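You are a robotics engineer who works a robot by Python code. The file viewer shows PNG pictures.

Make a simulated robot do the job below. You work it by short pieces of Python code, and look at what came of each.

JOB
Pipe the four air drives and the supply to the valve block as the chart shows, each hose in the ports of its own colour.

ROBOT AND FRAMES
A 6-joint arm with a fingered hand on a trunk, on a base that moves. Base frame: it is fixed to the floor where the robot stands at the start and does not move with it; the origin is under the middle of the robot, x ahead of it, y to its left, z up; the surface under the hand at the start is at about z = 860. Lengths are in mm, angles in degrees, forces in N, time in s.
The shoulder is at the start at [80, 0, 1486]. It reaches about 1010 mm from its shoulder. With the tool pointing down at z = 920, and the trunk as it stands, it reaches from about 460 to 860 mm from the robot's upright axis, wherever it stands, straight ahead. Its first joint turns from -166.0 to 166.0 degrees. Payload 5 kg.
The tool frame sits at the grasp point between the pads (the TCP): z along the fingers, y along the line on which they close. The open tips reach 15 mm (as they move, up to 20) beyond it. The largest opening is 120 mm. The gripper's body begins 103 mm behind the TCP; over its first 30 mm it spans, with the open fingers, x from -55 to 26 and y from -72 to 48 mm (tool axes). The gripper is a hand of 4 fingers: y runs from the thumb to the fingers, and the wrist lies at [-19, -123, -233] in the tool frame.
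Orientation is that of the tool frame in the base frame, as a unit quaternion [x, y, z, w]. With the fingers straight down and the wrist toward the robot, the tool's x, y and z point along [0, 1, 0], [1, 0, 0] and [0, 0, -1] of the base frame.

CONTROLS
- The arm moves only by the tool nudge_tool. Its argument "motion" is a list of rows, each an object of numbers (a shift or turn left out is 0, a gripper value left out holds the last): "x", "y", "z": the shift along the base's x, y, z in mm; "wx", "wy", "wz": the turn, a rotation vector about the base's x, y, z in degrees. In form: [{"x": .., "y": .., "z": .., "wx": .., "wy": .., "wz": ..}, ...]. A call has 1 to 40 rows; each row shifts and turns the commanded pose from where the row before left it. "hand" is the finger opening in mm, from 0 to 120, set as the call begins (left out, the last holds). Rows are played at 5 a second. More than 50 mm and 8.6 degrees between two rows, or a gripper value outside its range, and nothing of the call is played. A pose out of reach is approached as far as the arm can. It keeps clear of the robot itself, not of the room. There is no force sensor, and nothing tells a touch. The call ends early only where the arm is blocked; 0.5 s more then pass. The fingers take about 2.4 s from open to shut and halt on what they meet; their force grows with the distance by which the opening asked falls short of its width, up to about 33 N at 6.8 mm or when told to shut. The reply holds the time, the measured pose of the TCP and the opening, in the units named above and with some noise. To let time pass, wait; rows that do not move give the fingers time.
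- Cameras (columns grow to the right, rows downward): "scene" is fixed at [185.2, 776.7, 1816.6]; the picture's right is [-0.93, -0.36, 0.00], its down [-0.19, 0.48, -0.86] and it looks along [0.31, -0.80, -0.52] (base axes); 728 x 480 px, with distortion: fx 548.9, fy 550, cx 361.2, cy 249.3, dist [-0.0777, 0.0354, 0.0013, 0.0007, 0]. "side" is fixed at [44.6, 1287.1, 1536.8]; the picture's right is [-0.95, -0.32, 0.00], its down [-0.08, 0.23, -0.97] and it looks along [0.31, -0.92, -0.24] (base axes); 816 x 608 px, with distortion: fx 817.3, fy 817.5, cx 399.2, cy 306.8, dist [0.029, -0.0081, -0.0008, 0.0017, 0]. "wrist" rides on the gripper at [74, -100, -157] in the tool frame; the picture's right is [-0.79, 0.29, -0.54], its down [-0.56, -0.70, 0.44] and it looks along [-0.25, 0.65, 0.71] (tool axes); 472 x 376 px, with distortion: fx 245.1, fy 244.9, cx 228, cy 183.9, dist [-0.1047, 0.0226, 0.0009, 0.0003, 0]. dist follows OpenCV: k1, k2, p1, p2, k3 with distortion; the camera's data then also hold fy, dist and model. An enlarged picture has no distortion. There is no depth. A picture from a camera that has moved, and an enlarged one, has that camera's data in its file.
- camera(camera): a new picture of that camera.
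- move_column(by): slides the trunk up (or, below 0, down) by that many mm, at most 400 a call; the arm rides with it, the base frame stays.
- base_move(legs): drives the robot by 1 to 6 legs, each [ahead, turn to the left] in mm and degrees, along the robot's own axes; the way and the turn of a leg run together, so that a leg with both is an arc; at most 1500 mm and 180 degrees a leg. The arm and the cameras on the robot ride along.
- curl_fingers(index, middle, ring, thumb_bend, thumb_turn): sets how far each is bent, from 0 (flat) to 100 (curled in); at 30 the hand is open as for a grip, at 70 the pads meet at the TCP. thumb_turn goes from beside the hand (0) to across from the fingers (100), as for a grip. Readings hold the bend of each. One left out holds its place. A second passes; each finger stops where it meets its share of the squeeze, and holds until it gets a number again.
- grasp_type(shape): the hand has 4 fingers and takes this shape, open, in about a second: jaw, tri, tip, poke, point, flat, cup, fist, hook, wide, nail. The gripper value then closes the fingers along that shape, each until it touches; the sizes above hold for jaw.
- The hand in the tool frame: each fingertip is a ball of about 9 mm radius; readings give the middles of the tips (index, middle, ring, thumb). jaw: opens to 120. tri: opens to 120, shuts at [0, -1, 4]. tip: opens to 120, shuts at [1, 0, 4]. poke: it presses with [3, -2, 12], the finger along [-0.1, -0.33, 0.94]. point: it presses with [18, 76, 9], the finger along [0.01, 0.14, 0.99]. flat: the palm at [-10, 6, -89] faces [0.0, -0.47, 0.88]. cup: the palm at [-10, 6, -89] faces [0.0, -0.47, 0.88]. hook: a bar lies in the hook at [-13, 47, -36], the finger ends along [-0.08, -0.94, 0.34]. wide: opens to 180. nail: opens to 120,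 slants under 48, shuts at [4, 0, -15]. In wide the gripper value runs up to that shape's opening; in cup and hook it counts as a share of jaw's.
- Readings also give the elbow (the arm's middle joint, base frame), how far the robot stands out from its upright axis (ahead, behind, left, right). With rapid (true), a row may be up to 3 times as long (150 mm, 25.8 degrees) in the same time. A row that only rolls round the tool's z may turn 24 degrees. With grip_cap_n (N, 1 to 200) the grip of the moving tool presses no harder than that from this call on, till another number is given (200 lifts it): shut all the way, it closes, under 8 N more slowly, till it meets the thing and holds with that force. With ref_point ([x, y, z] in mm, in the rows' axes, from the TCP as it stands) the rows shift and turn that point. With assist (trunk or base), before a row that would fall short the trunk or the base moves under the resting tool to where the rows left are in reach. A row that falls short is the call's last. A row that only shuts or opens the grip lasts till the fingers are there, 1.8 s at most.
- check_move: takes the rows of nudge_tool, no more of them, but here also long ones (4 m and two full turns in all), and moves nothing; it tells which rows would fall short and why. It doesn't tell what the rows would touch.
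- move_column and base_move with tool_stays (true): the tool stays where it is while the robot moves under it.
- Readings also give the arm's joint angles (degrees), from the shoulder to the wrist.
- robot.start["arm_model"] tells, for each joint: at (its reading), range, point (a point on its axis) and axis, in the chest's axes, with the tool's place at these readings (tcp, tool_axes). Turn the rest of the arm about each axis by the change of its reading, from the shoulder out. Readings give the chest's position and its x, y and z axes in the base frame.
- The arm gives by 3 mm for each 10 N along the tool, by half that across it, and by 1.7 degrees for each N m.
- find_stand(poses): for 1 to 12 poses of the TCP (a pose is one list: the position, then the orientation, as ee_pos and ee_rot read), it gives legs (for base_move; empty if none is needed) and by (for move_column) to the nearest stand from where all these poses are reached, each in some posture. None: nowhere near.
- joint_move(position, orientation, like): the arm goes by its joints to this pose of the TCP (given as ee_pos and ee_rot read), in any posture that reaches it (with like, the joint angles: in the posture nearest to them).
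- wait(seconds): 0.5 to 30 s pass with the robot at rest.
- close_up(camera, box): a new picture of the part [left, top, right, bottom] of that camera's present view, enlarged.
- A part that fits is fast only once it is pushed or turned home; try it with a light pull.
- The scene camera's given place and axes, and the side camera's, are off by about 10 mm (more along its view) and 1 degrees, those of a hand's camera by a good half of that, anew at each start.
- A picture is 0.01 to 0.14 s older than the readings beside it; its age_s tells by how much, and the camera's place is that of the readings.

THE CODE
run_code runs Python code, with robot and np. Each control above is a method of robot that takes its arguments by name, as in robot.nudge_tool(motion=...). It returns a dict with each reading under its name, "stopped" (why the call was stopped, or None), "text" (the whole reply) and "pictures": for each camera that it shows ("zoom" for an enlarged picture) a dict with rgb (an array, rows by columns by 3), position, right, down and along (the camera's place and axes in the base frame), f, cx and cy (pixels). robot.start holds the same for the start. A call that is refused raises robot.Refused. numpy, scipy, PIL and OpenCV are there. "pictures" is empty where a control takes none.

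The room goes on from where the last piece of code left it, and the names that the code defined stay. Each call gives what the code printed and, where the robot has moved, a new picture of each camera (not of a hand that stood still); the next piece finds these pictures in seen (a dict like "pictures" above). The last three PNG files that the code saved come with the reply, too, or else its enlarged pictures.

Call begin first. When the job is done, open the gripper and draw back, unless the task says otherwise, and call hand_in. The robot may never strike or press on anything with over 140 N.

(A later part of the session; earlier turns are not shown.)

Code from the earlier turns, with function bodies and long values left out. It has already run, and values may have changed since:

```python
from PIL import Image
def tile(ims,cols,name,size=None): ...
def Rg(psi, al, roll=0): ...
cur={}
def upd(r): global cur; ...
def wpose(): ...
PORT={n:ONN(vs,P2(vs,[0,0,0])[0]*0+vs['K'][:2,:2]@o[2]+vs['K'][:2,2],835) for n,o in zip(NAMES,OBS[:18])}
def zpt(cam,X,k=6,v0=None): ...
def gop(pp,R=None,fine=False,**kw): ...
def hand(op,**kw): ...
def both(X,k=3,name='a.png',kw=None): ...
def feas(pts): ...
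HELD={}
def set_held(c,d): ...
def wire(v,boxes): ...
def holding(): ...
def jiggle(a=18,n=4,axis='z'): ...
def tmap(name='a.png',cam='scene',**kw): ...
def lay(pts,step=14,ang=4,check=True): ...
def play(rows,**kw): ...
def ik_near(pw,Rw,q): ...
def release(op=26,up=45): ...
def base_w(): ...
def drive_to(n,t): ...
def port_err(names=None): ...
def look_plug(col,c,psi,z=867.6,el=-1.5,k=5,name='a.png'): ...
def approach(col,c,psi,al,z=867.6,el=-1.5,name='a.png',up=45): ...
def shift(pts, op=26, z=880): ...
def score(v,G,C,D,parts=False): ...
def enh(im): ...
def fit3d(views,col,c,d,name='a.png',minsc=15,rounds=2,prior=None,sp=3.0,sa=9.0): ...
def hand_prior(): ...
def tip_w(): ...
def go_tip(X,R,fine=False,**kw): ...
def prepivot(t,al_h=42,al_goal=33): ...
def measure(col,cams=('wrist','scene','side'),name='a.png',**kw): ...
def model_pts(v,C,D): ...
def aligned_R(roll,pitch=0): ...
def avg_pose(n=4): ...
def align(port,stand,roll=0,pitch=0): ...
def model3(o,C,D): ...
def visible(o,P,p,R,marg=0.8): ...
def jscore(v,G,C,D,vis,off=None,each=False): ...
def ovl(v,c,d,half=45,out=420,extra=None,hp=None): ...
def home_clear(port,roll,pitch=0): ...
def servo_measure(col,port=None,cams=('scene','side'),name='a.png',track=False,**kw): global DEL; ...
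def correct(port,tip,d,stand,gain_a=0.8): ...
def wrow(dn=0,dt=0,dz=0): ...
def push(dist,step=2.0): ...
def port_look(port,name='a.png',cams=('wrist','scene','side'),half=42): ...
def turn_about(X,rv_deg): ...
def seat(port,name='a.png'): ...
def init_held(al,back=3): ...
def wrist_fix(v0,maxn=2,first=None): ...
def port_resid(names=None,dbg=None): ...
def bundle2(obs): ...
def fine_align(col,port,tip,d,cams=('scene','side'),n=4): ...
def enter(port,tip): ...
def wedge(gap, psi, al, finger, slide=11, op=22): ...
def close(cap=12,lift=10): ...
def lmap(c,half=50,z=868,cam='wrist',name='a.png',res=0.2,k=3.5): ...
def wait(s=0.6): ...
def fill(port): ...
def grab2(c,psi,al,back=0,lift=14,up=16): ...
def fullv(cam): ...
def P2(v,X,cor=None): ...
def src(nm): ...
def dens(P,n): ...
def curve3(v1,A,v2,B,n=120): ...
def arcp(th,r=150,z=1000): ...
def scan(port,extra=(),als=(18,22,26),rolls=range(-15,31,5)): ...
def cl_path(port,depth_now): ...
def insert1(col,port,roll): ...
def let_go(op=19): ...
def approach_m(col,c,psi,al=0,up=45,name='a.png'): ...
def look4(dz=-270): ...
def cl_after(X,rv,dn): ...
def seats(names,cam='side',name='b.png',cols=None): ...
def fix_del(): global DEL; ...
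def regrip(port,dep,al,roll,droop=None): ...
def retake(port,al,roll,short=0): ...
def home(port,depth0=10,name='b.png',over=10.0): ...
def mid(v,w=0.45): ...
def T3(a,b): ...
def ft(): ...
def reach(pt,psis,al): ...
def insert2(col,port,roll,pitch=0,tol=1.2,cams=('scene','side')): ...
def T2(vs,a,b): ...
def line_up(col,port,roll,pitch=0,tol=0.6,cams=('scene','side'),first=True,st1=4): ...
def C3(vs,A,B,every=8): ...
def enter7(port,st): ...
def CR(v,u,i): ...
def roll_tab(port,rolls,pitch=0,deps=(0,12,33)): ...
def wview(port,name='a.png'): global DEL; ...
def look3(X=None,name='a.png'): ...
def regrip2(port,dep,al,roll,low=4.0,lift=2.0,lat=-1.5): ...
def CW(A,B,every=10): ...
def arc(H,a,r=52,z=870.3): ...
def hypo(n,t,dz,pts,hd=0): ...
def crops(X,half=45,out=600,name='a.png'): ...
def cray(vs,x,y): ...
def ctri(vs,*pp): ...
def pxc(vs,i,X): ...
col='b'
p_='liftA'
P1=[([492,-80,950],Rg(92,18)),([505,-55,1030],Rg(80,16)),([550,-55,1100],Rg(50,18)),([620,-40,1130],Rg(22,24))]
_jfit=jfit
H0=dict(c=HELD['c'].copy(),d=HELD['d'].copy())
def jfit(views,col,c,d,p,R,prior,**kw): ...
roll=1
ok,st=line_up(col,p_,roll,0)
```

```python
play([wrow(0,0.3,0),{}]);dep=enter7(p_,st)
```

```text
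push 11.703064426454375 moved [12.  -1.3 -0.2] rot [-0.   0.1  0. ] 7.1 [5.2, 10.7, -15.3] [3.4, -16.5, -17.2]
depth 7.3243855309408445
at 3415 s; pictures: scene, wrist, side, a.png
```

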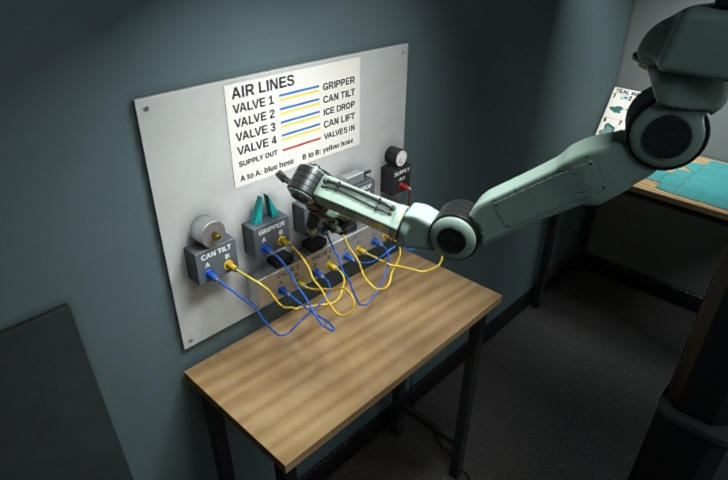

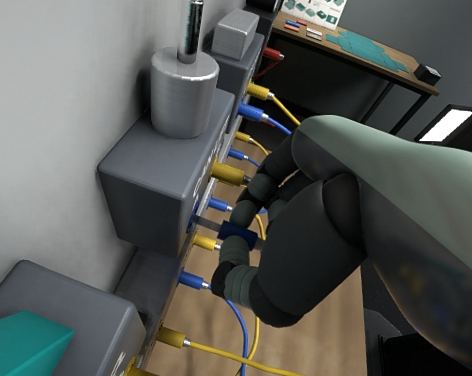

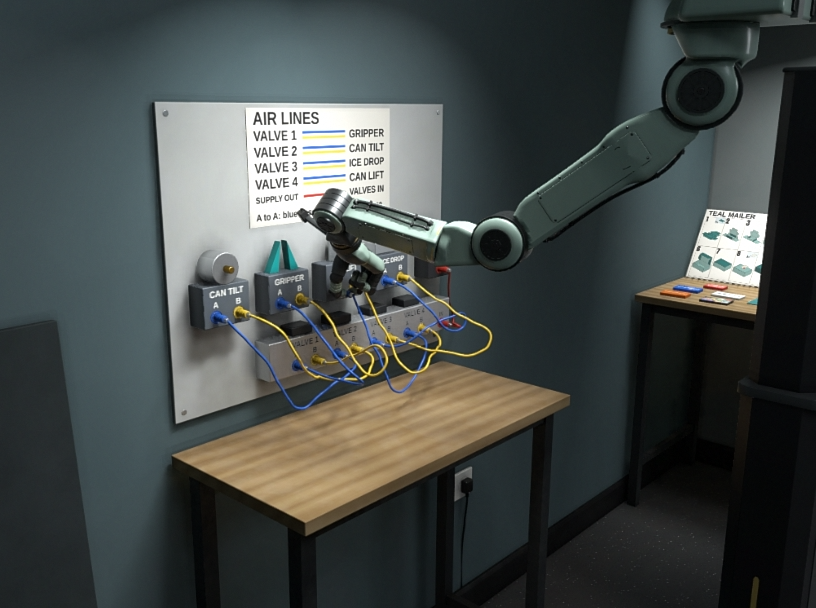

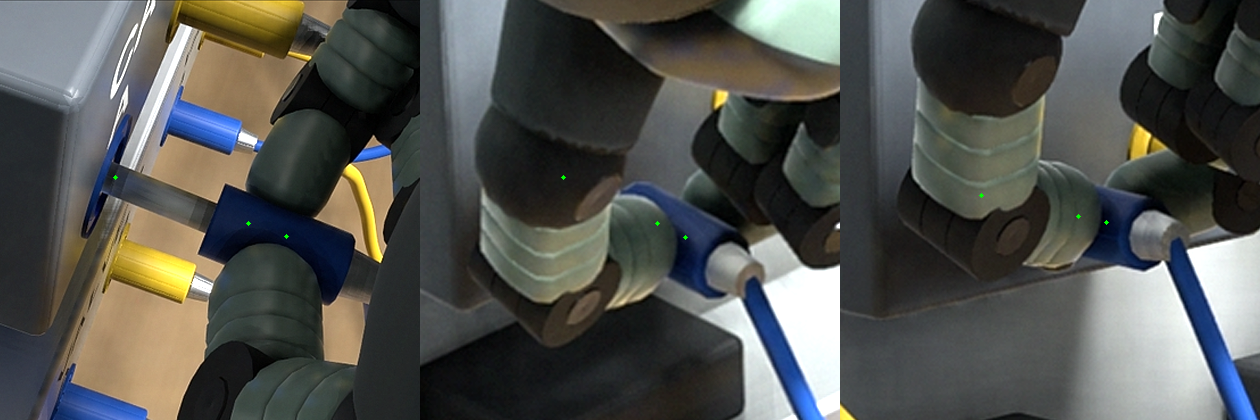

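```python
play([wrow(0,-1.0,0.3),{}]);dep+=push(5)[0];dep+=push(5)[0];print(dep);port_look(p_,'a.png')
```

```text
push 5 moved [ 4.4 -1.  -0.7] rot [ 0.1 -0.1 -0.2] 6.7 [5.6, 10.9, -15.1] [3.2, -15.0, -16.1]
push 5 moved [ 3.1 -0.3  1.7] rot [-0.  -0.   0.1] 6.7 [4.3, 11.5, -15.0] [2.1, -15.2, -16.2]
14.782590235155453
at 3419 s; pictures: scene, wrist, side, a.png
```

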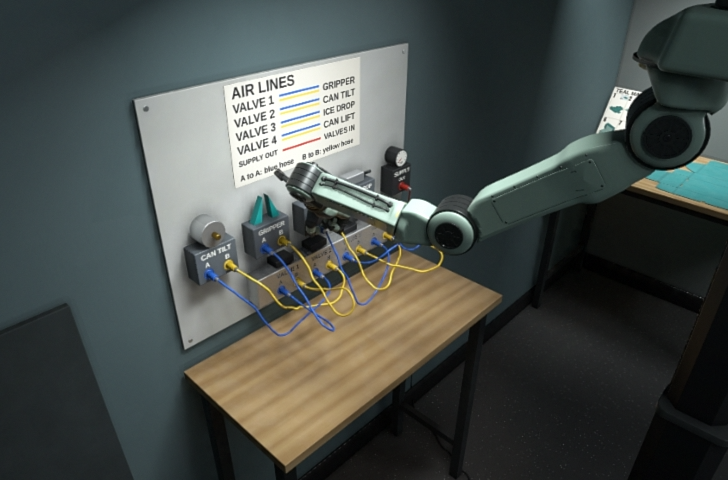

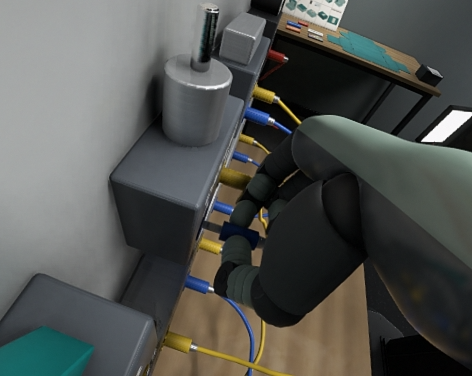

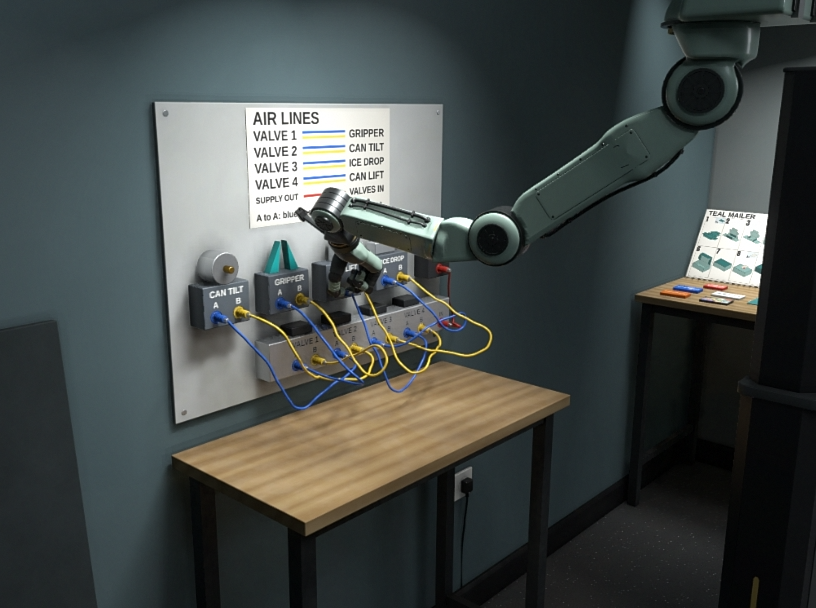

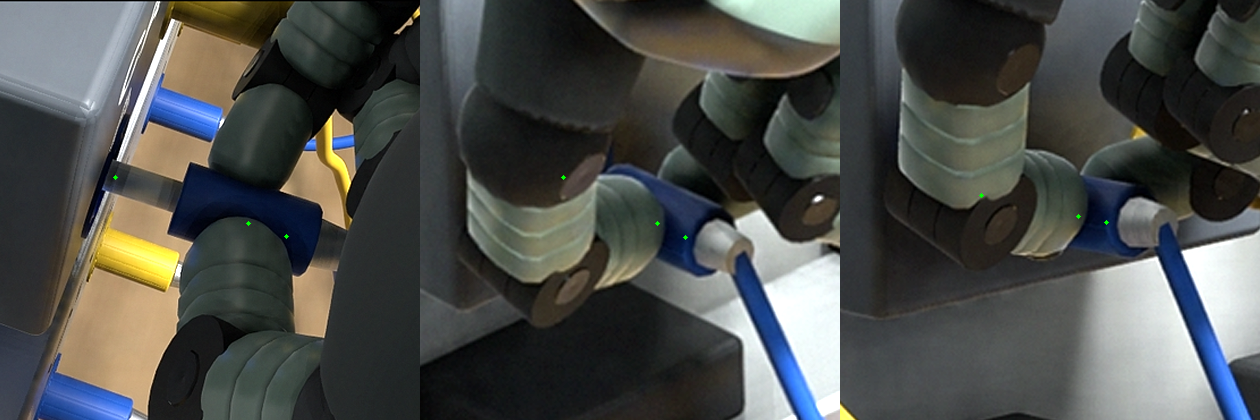

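```python
play([wrow(0,0.6,-0.9),{}]);dep+=push(3)[0];print(dep)
regrip2(p_,16.5,28,0,low=3.6,lift=0.01)
```

```text
push 3 moved [ 4.1 -0.8 -0.9] rot [0. 0. 0.] 6.7 [4.3, 11.5, -15.0] [1.9, -14.3, -17.7]
18.861371920237616
opening 18.2 [4.5, 17.7, -13.7] [2.4, -19.5, -16.2]
closed 8.4 [6.0, 11.9, -15.0] [2.8, -14.7, -16.9]
[(10, (18.4, 'iPIP', 'plugliftB')), (20, (14.8, 'iPIP', 'plugliftB')), (30, (14.4, 'iPIP', 'plugliftB')), (33, (14.4, 'iPIP', 'plugliftB'))]
at 3430 s; pictures: scene, wrist, side, a.png
```

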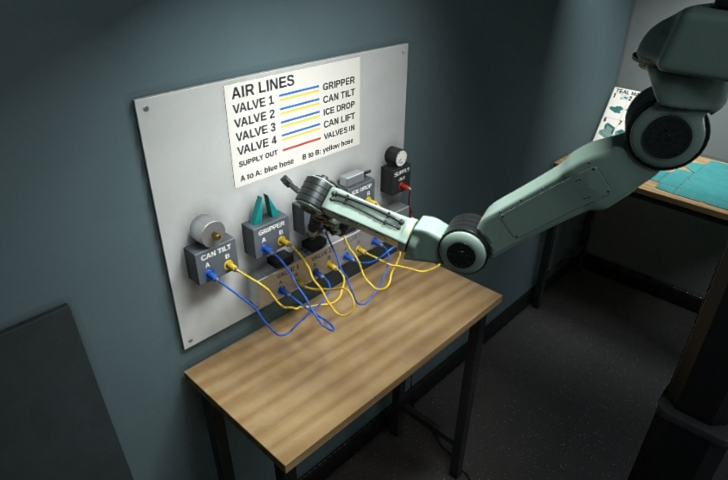

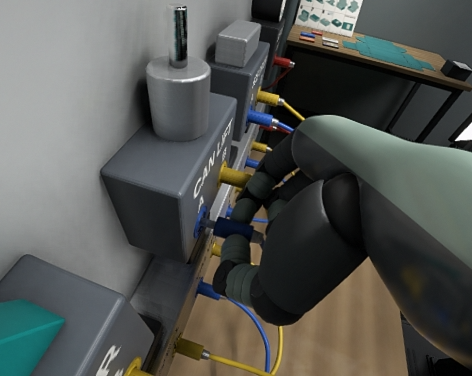

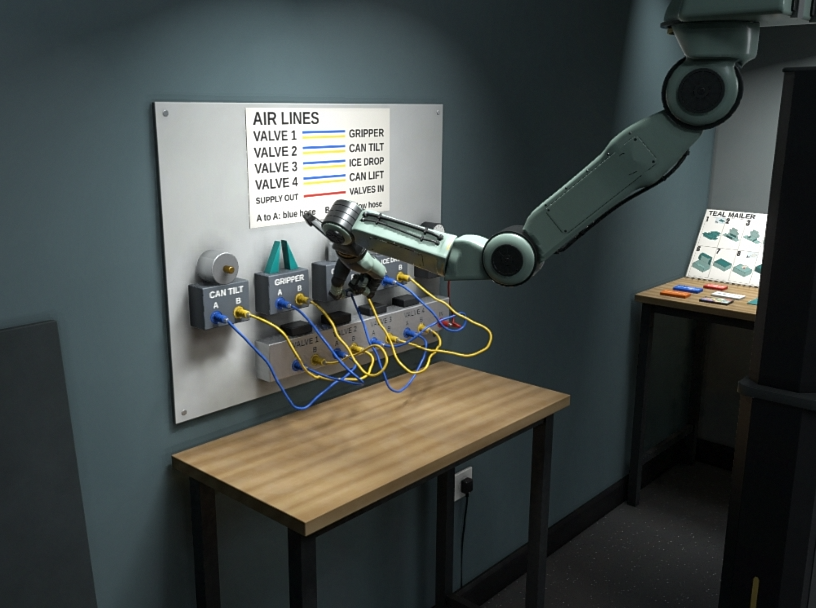

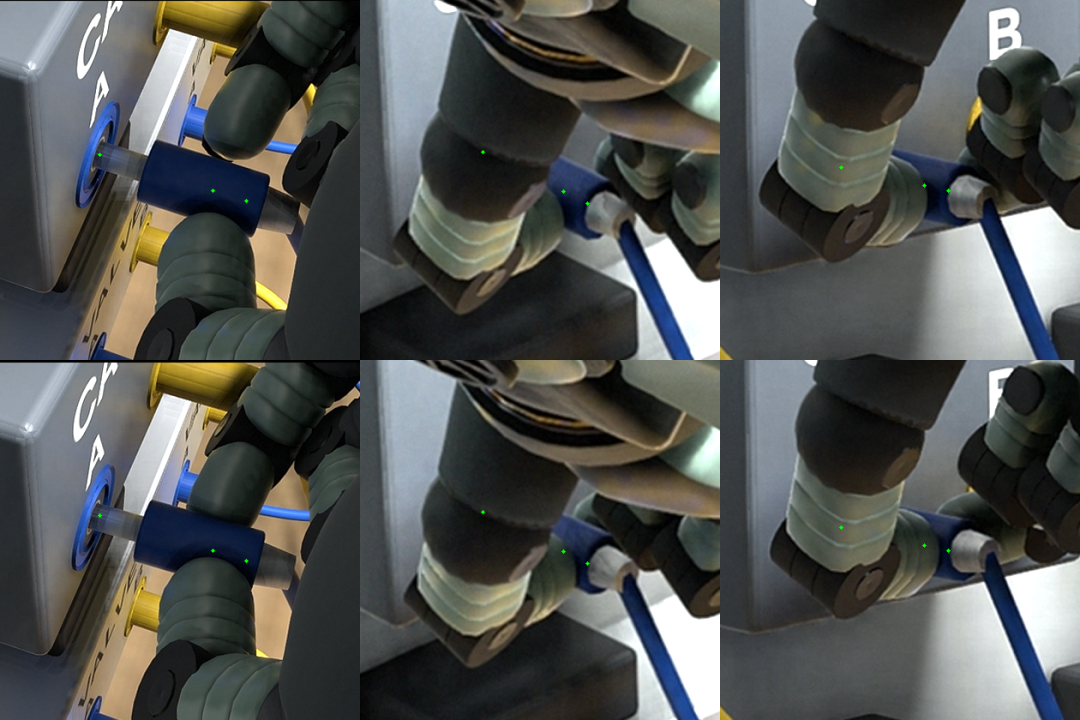

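```python
play([wrow(0,0.3,-0.6),{}]);home(p_,17.3)
```

```text
push 7.619999999999999 moved [ 1.7  0.4 -0.4] rot [-0.2 -0.2 -0. ] 8.7 [4.6, 12.6, -15.1] [1.9, -15.4, -18.0]
push 5.08 moved [ 6.5  0.6 -0.4] rot [0. 0. 0.] 8.7 [4.6, 12.6, -15.1] [1.5, -15.0, -16.9]
push 4.0 moved [ 5.4 -1.6  0.6] rot [0.1 0.  0.1] 8.7 [4.6, 12.6, -15.1] [1.5, -15.0, -16.9]
push 3.0 moved [-0.7  1.4 -0.8] rot [-0.1 -0.  -0.1] 9.1 [4.6, 12.6, -15.1] [1.5, -15.0, -16.9]
push 3.0 moved [ 2.4 -0.   0. ] rot [ 0.2 -0.1 -0.1] 9.4 [4.4, 12.3, -16.2] [1.1, -14.8, -18.9]
travel 15.3 lag 7.4
push -10.936342857471981 moved [-2.1  1.  -0.2] rot [-0.1  0.2  0.2] 9.0 [4.4, 12.3, -16.2] [1.9, -14.2, -17.0]
push 2.0 moved [ 0.  -0.1  0.1] rot [0. 0. 0.] 8.9 [4.4, 12.3, -16.2] [1.9, -14.2, -17.0]
at 3440 s; pictures: scene, wrist, side, b.png
```

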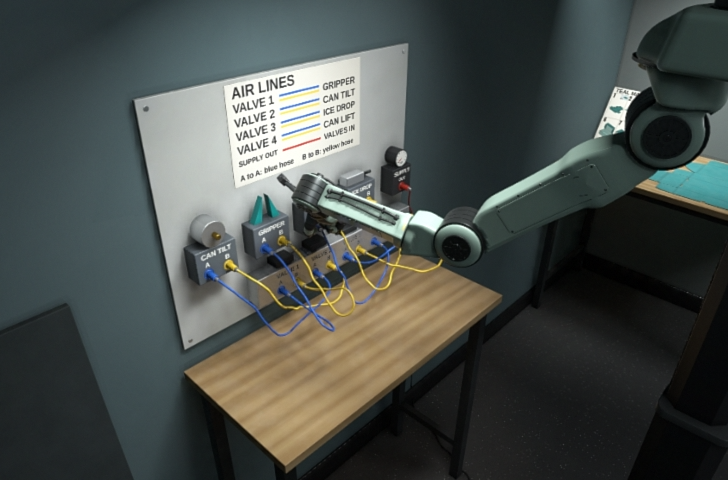

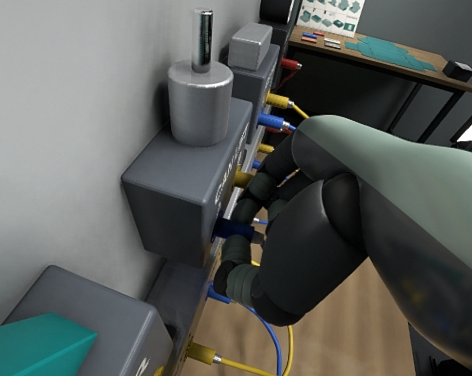

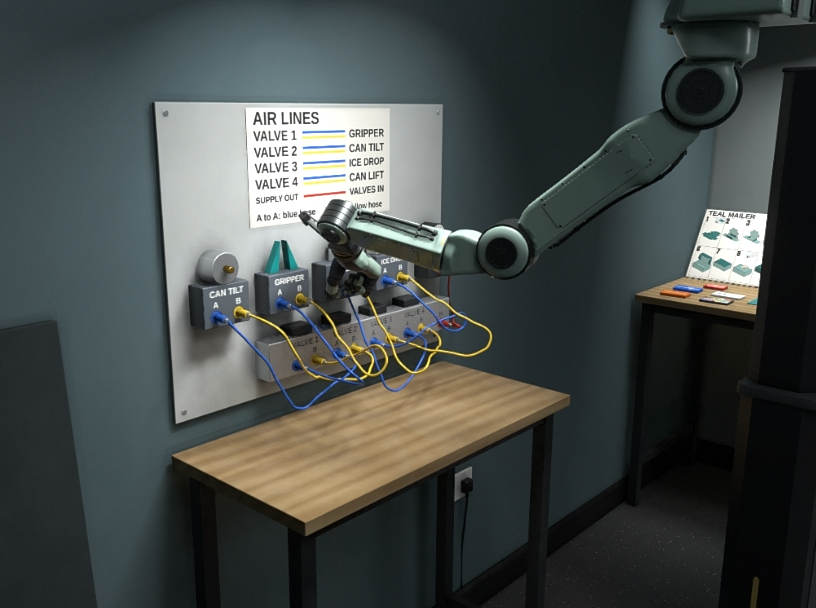

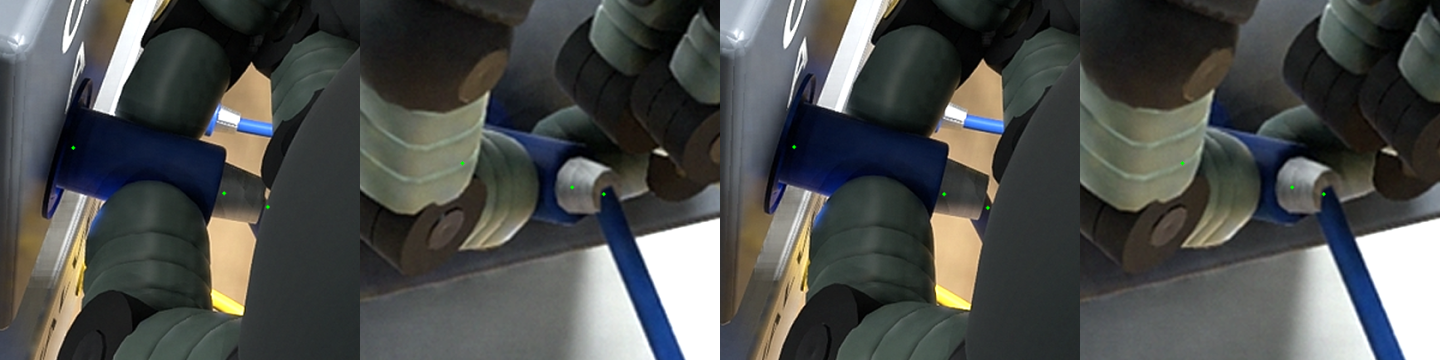

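```python
let_go();fill(p_)
gop([640,-45,1190],Rg(20,20),step=14)
gop([480,-160,1190],Rg(55,8))
gop([450,-330,1190],Rg(70,5))
wait(2)
seats(['tiltA','tiltB','gripA','gripB','liftA','liftB','iceA','iceB','sup'],name='a.png',cols=5)
seats(['V1A','V1B','V2A','V2B','V3A','V3B','V4A','V4B','IN'],name='b.png',cols=5)
seats(['V1A','V1B','V2A','V2B','V3A','V3B','V4A','V4B','IN'],cam='scene',name='c.png',cols=5)
```

```text
opening 18.8 [4.7, 16.3, -16.0] [2.1, -18.4, -16.5]
at 3453 s; pictures: scene, wrist, side, a.png, b.png, c.png
```

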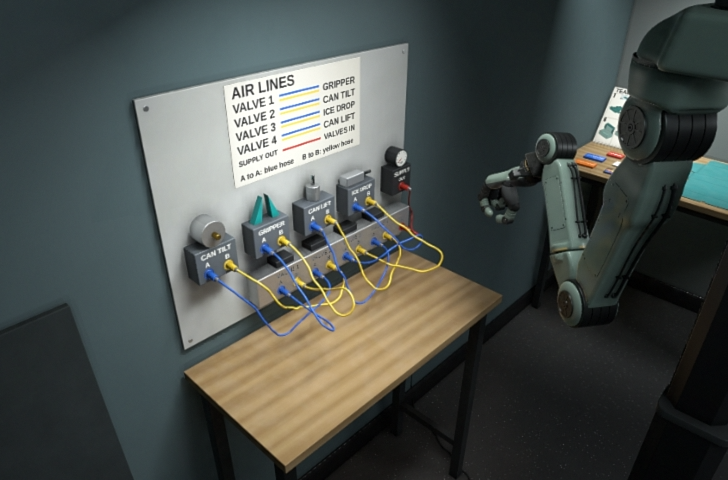

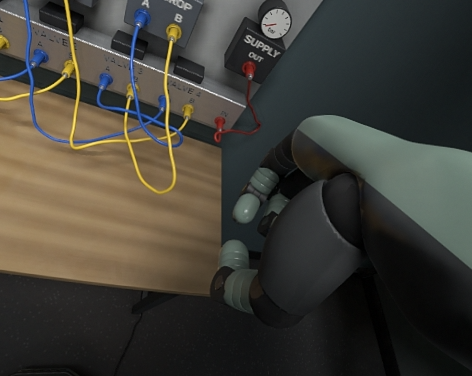

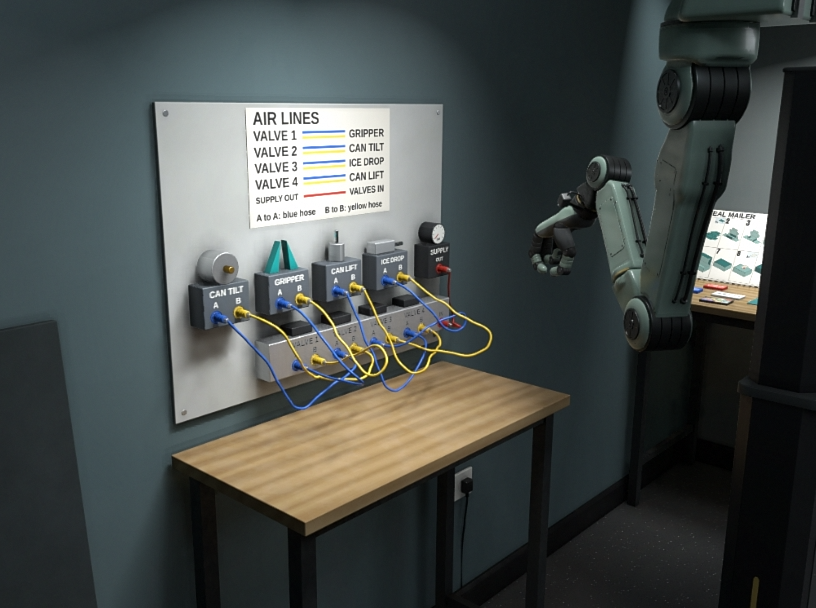

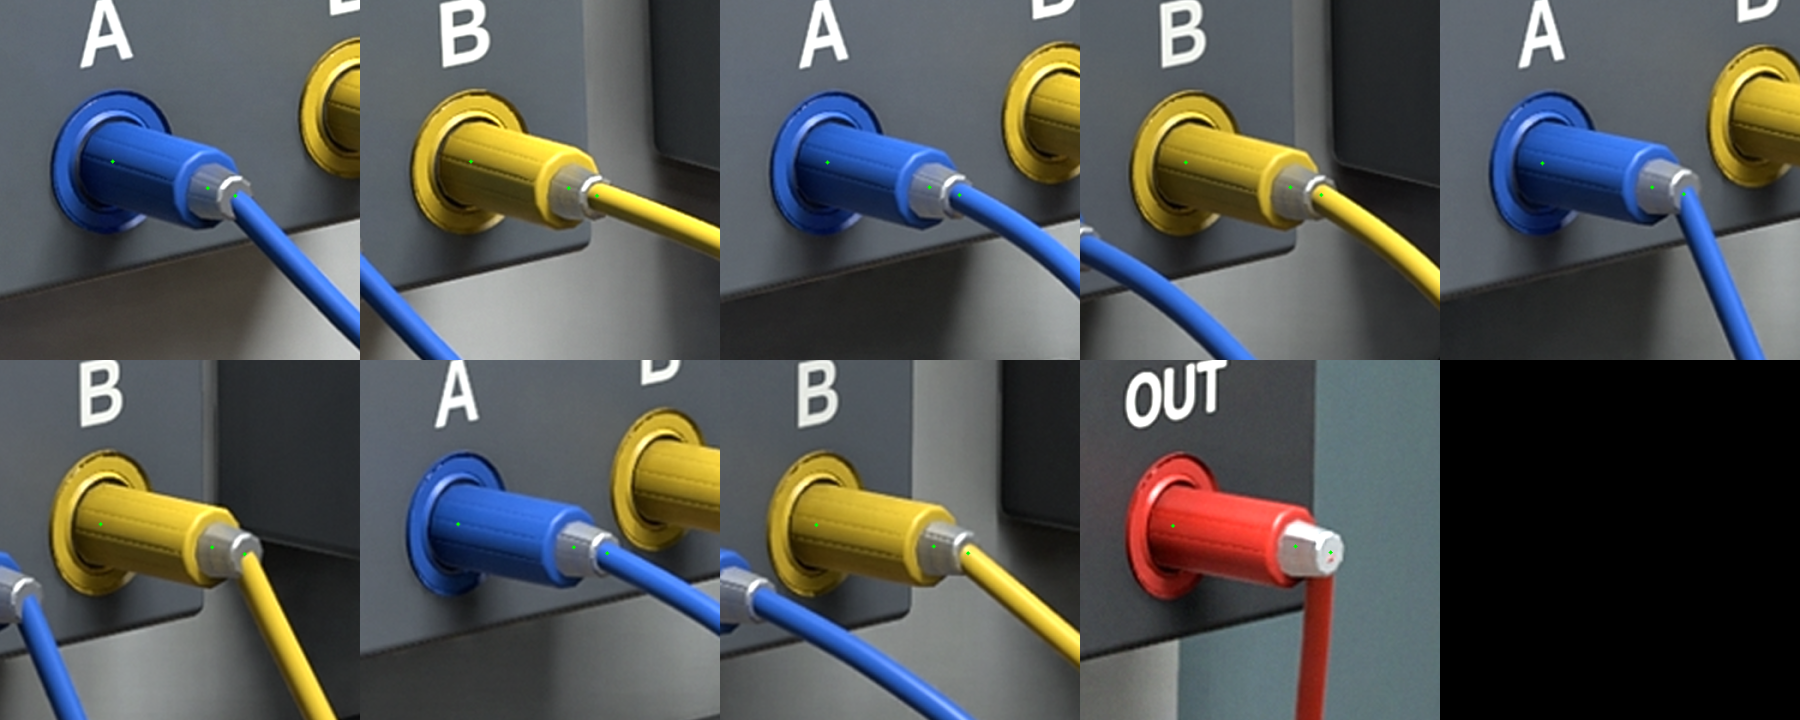

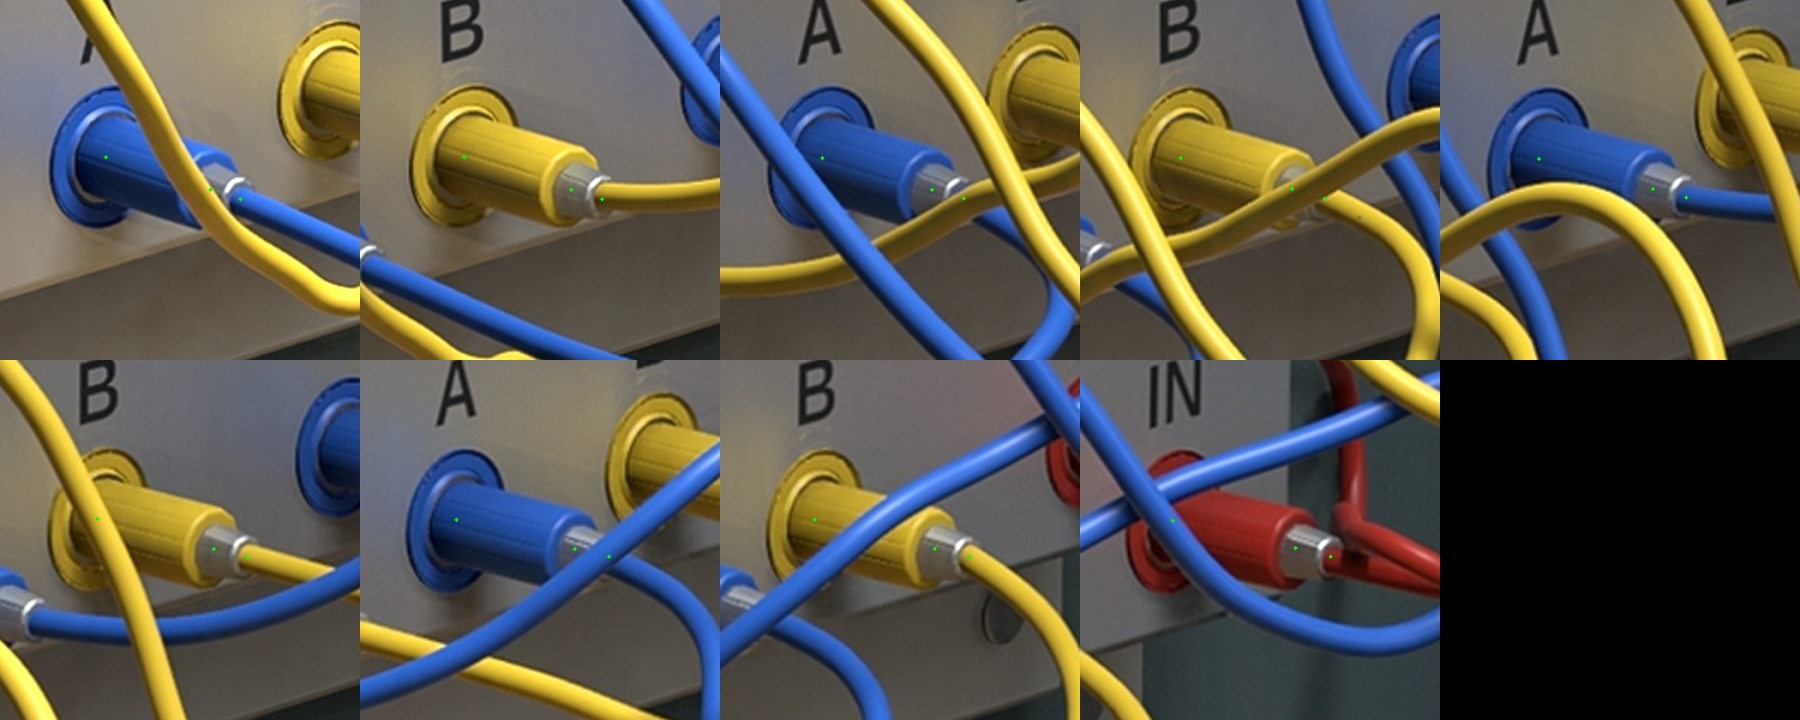

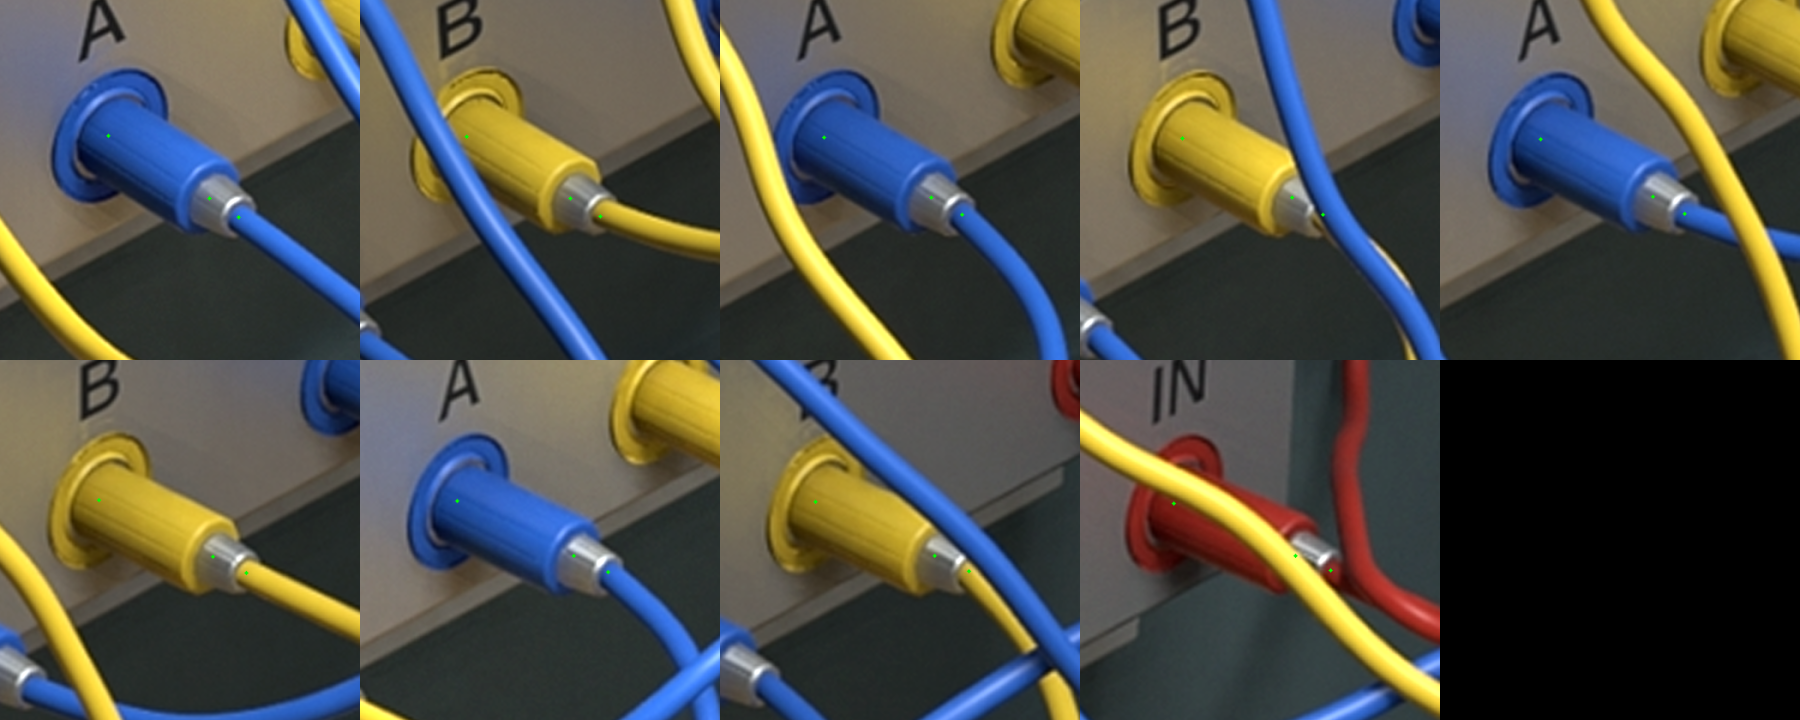

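```python
v1=zpt('scene',[730,40,1030],2.6);v2=zpt('scene',[730,-260,1030],3.2)
tile([v1['rgb'],v2['rgb']],2,'a.png',640)
v3=zpt('side',[858,-50,1400],3);Image.fromarray(v3['rgb']).save('b.png')
gop([470,-100,1150],Rg(62,12));wait(1)
vA=zpt('wrist',[740,60,1030],1.6);vB=zpt('wrist',[740,-260,1030],1.6)
tile([vA['rgb'],vB['rgb']],2,'c.png',720)
```

```text
at 3456 s; pictures: scene, wrist, side, a.png, b.png, c.png
```

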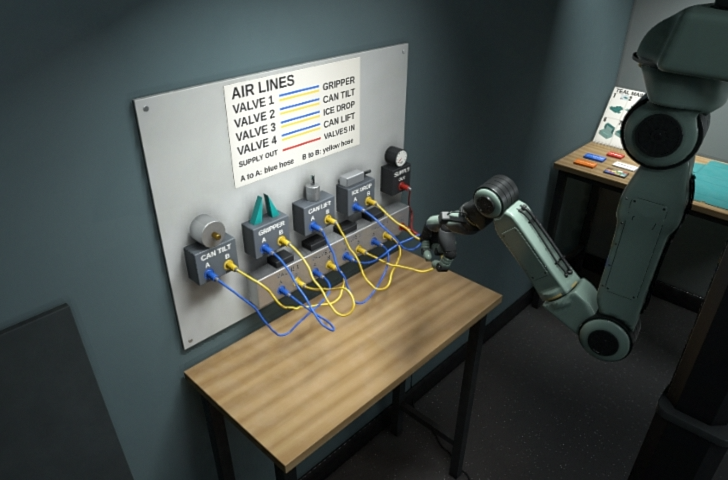

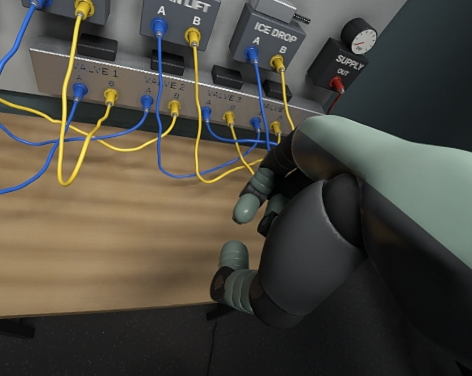

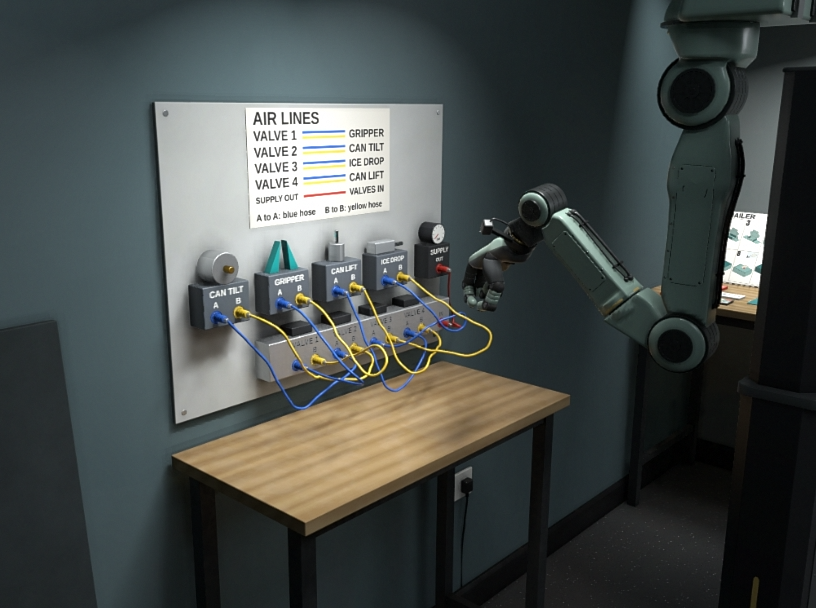

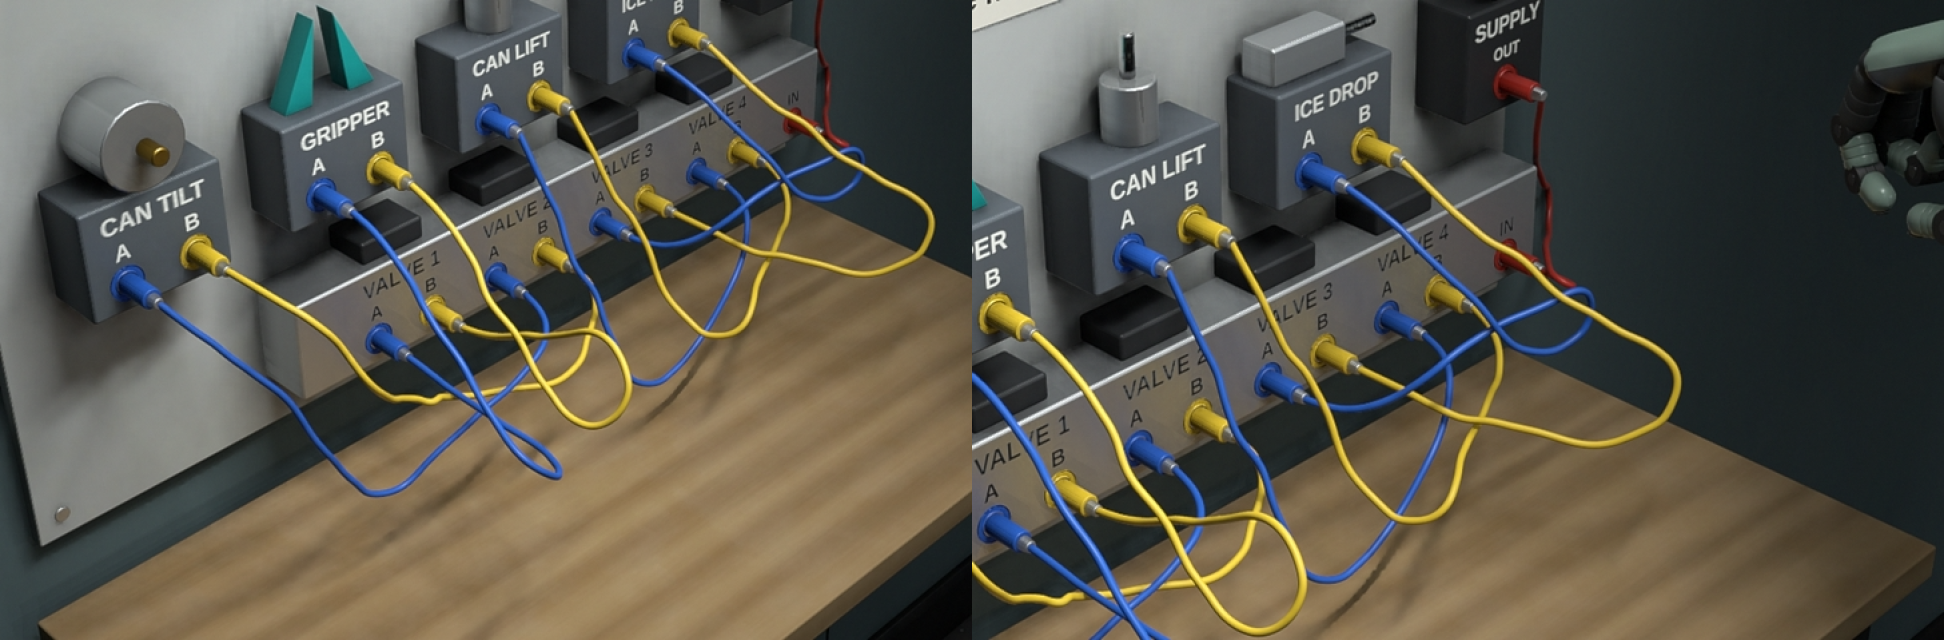

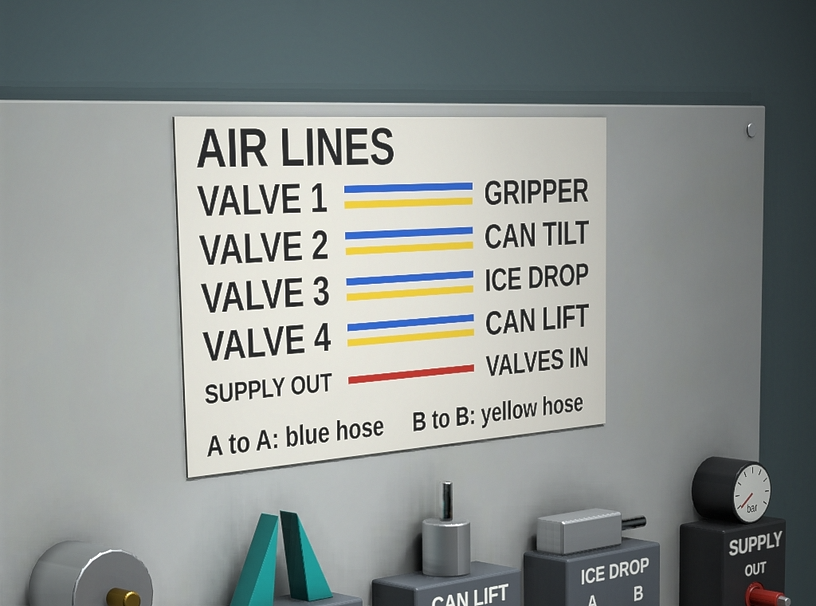

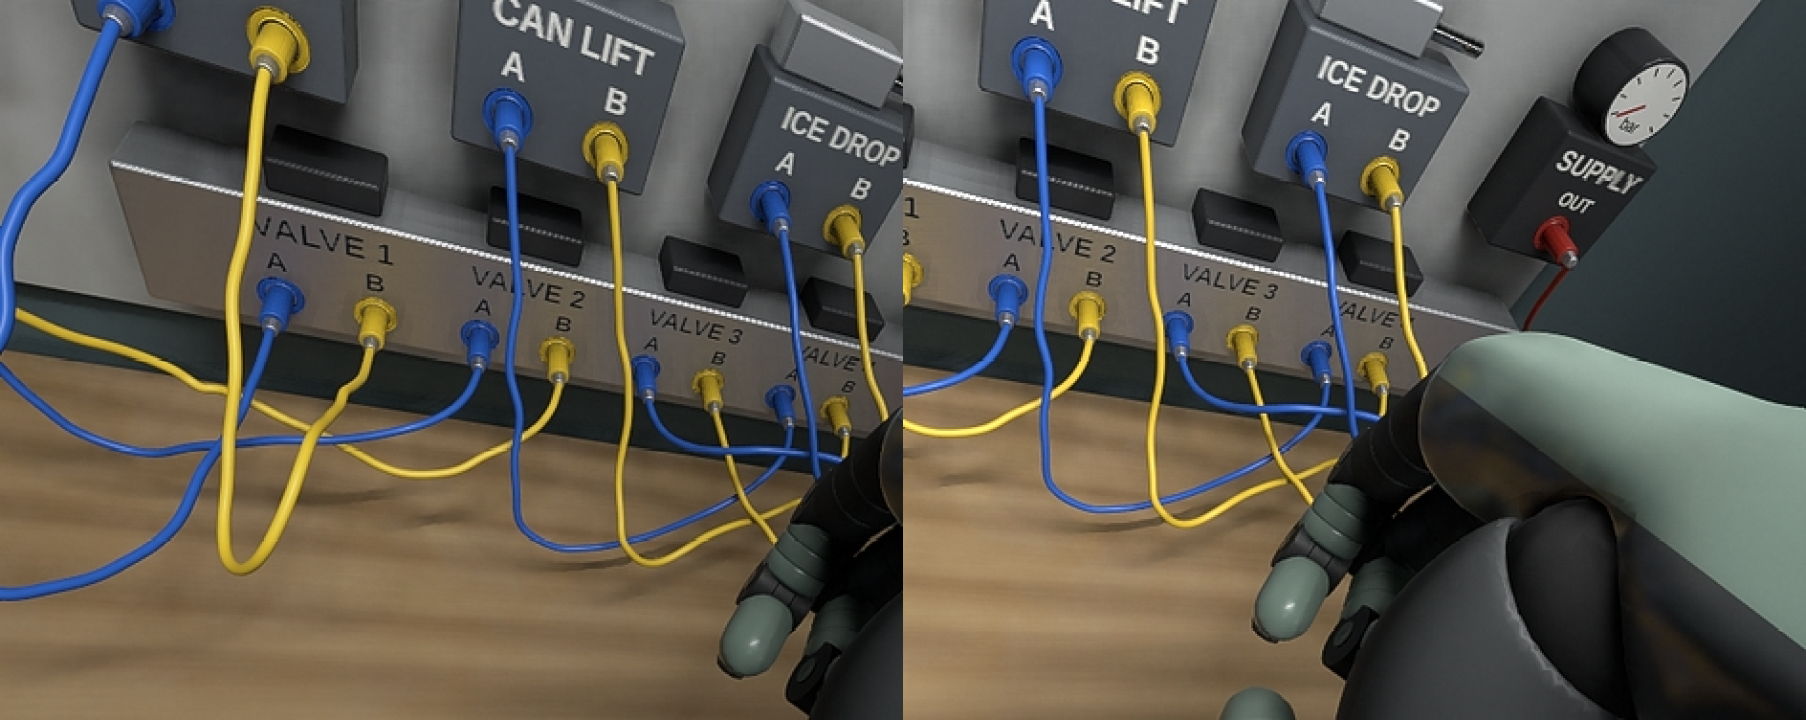

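```python
gop([420,-150,1170],Rg(60,8))
upd(robot.base_move(legs=[[-55,0]]))
upd(robot.grasp_type(shape='jaw'));hand(120)
wait(10)
print(base_w(),cur['opening'],cur['stopped'])
v1=zpt('scene',[760,-60,1040],2.0);v2=zpt('side',[760,-60,1040],2.3)
tile([v1['rgb'],v2['rgb']],2,'a.png',640)
seats(['tiltA','liftA','liftB','V4A','V2A'],name='b.png',cam='scene')
```

```text
Traceback (most recent call last):
  File "code462", line 1, in <module>
    gop([420,-150,1170],Rg(60,8))
    ~~~^^^^^^^^^^^^^^^^^^^^^^^^^^
  File "code17", line 15, in gop
    r=go(p,R,**kw)
  File "code29", line 24, in go
    if (mm<0.2 or jm>30) and not force: raise Exception('path infeasible margin %.1f jump %.1f'%(mm,jm))
                                        ^^^^^^^^^^^^^^^^^^^^^^^^^^^^^^^^^^^^^^^^^^^^^^^^^^^^^^^^^^^^^^^^
Exception: path infeasible margin -2.0 jump 2.9
at 3456 s; pictures: none, as the robot has not moved
```

```python
upd(robot.base_move(legs=[[-60,0]]))
upd(robot.grasp_type(shape='jaw'));hand(120)
wait(10)
print(base_w(),cur['opening'],cur['stopped'],wpose()[0])
v1=zpt('scene',[760,-60,1040],2.0);v2=zpt('side',[760,-60,1040],2.3)
tile([v1['rgb'],v2['rgb']],2,'a.png',640)
seats(['tiltA','liftA','liftB','V4A','V2A'],name='b.png',cam='scene')
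```

```text
opening 117.8 [6.5, 68.3, 4.2] [0.0, -70.4, 2.2]
(np.float64(-68.70245636844595), np.float64(-138.30091282757962), np.float64(0.8590472399546627)) 117.8 None [ 409.408 -100.796 1135.7  ]
at 3469 s; pictures: scene, wrist, side, a.png, b.png
```

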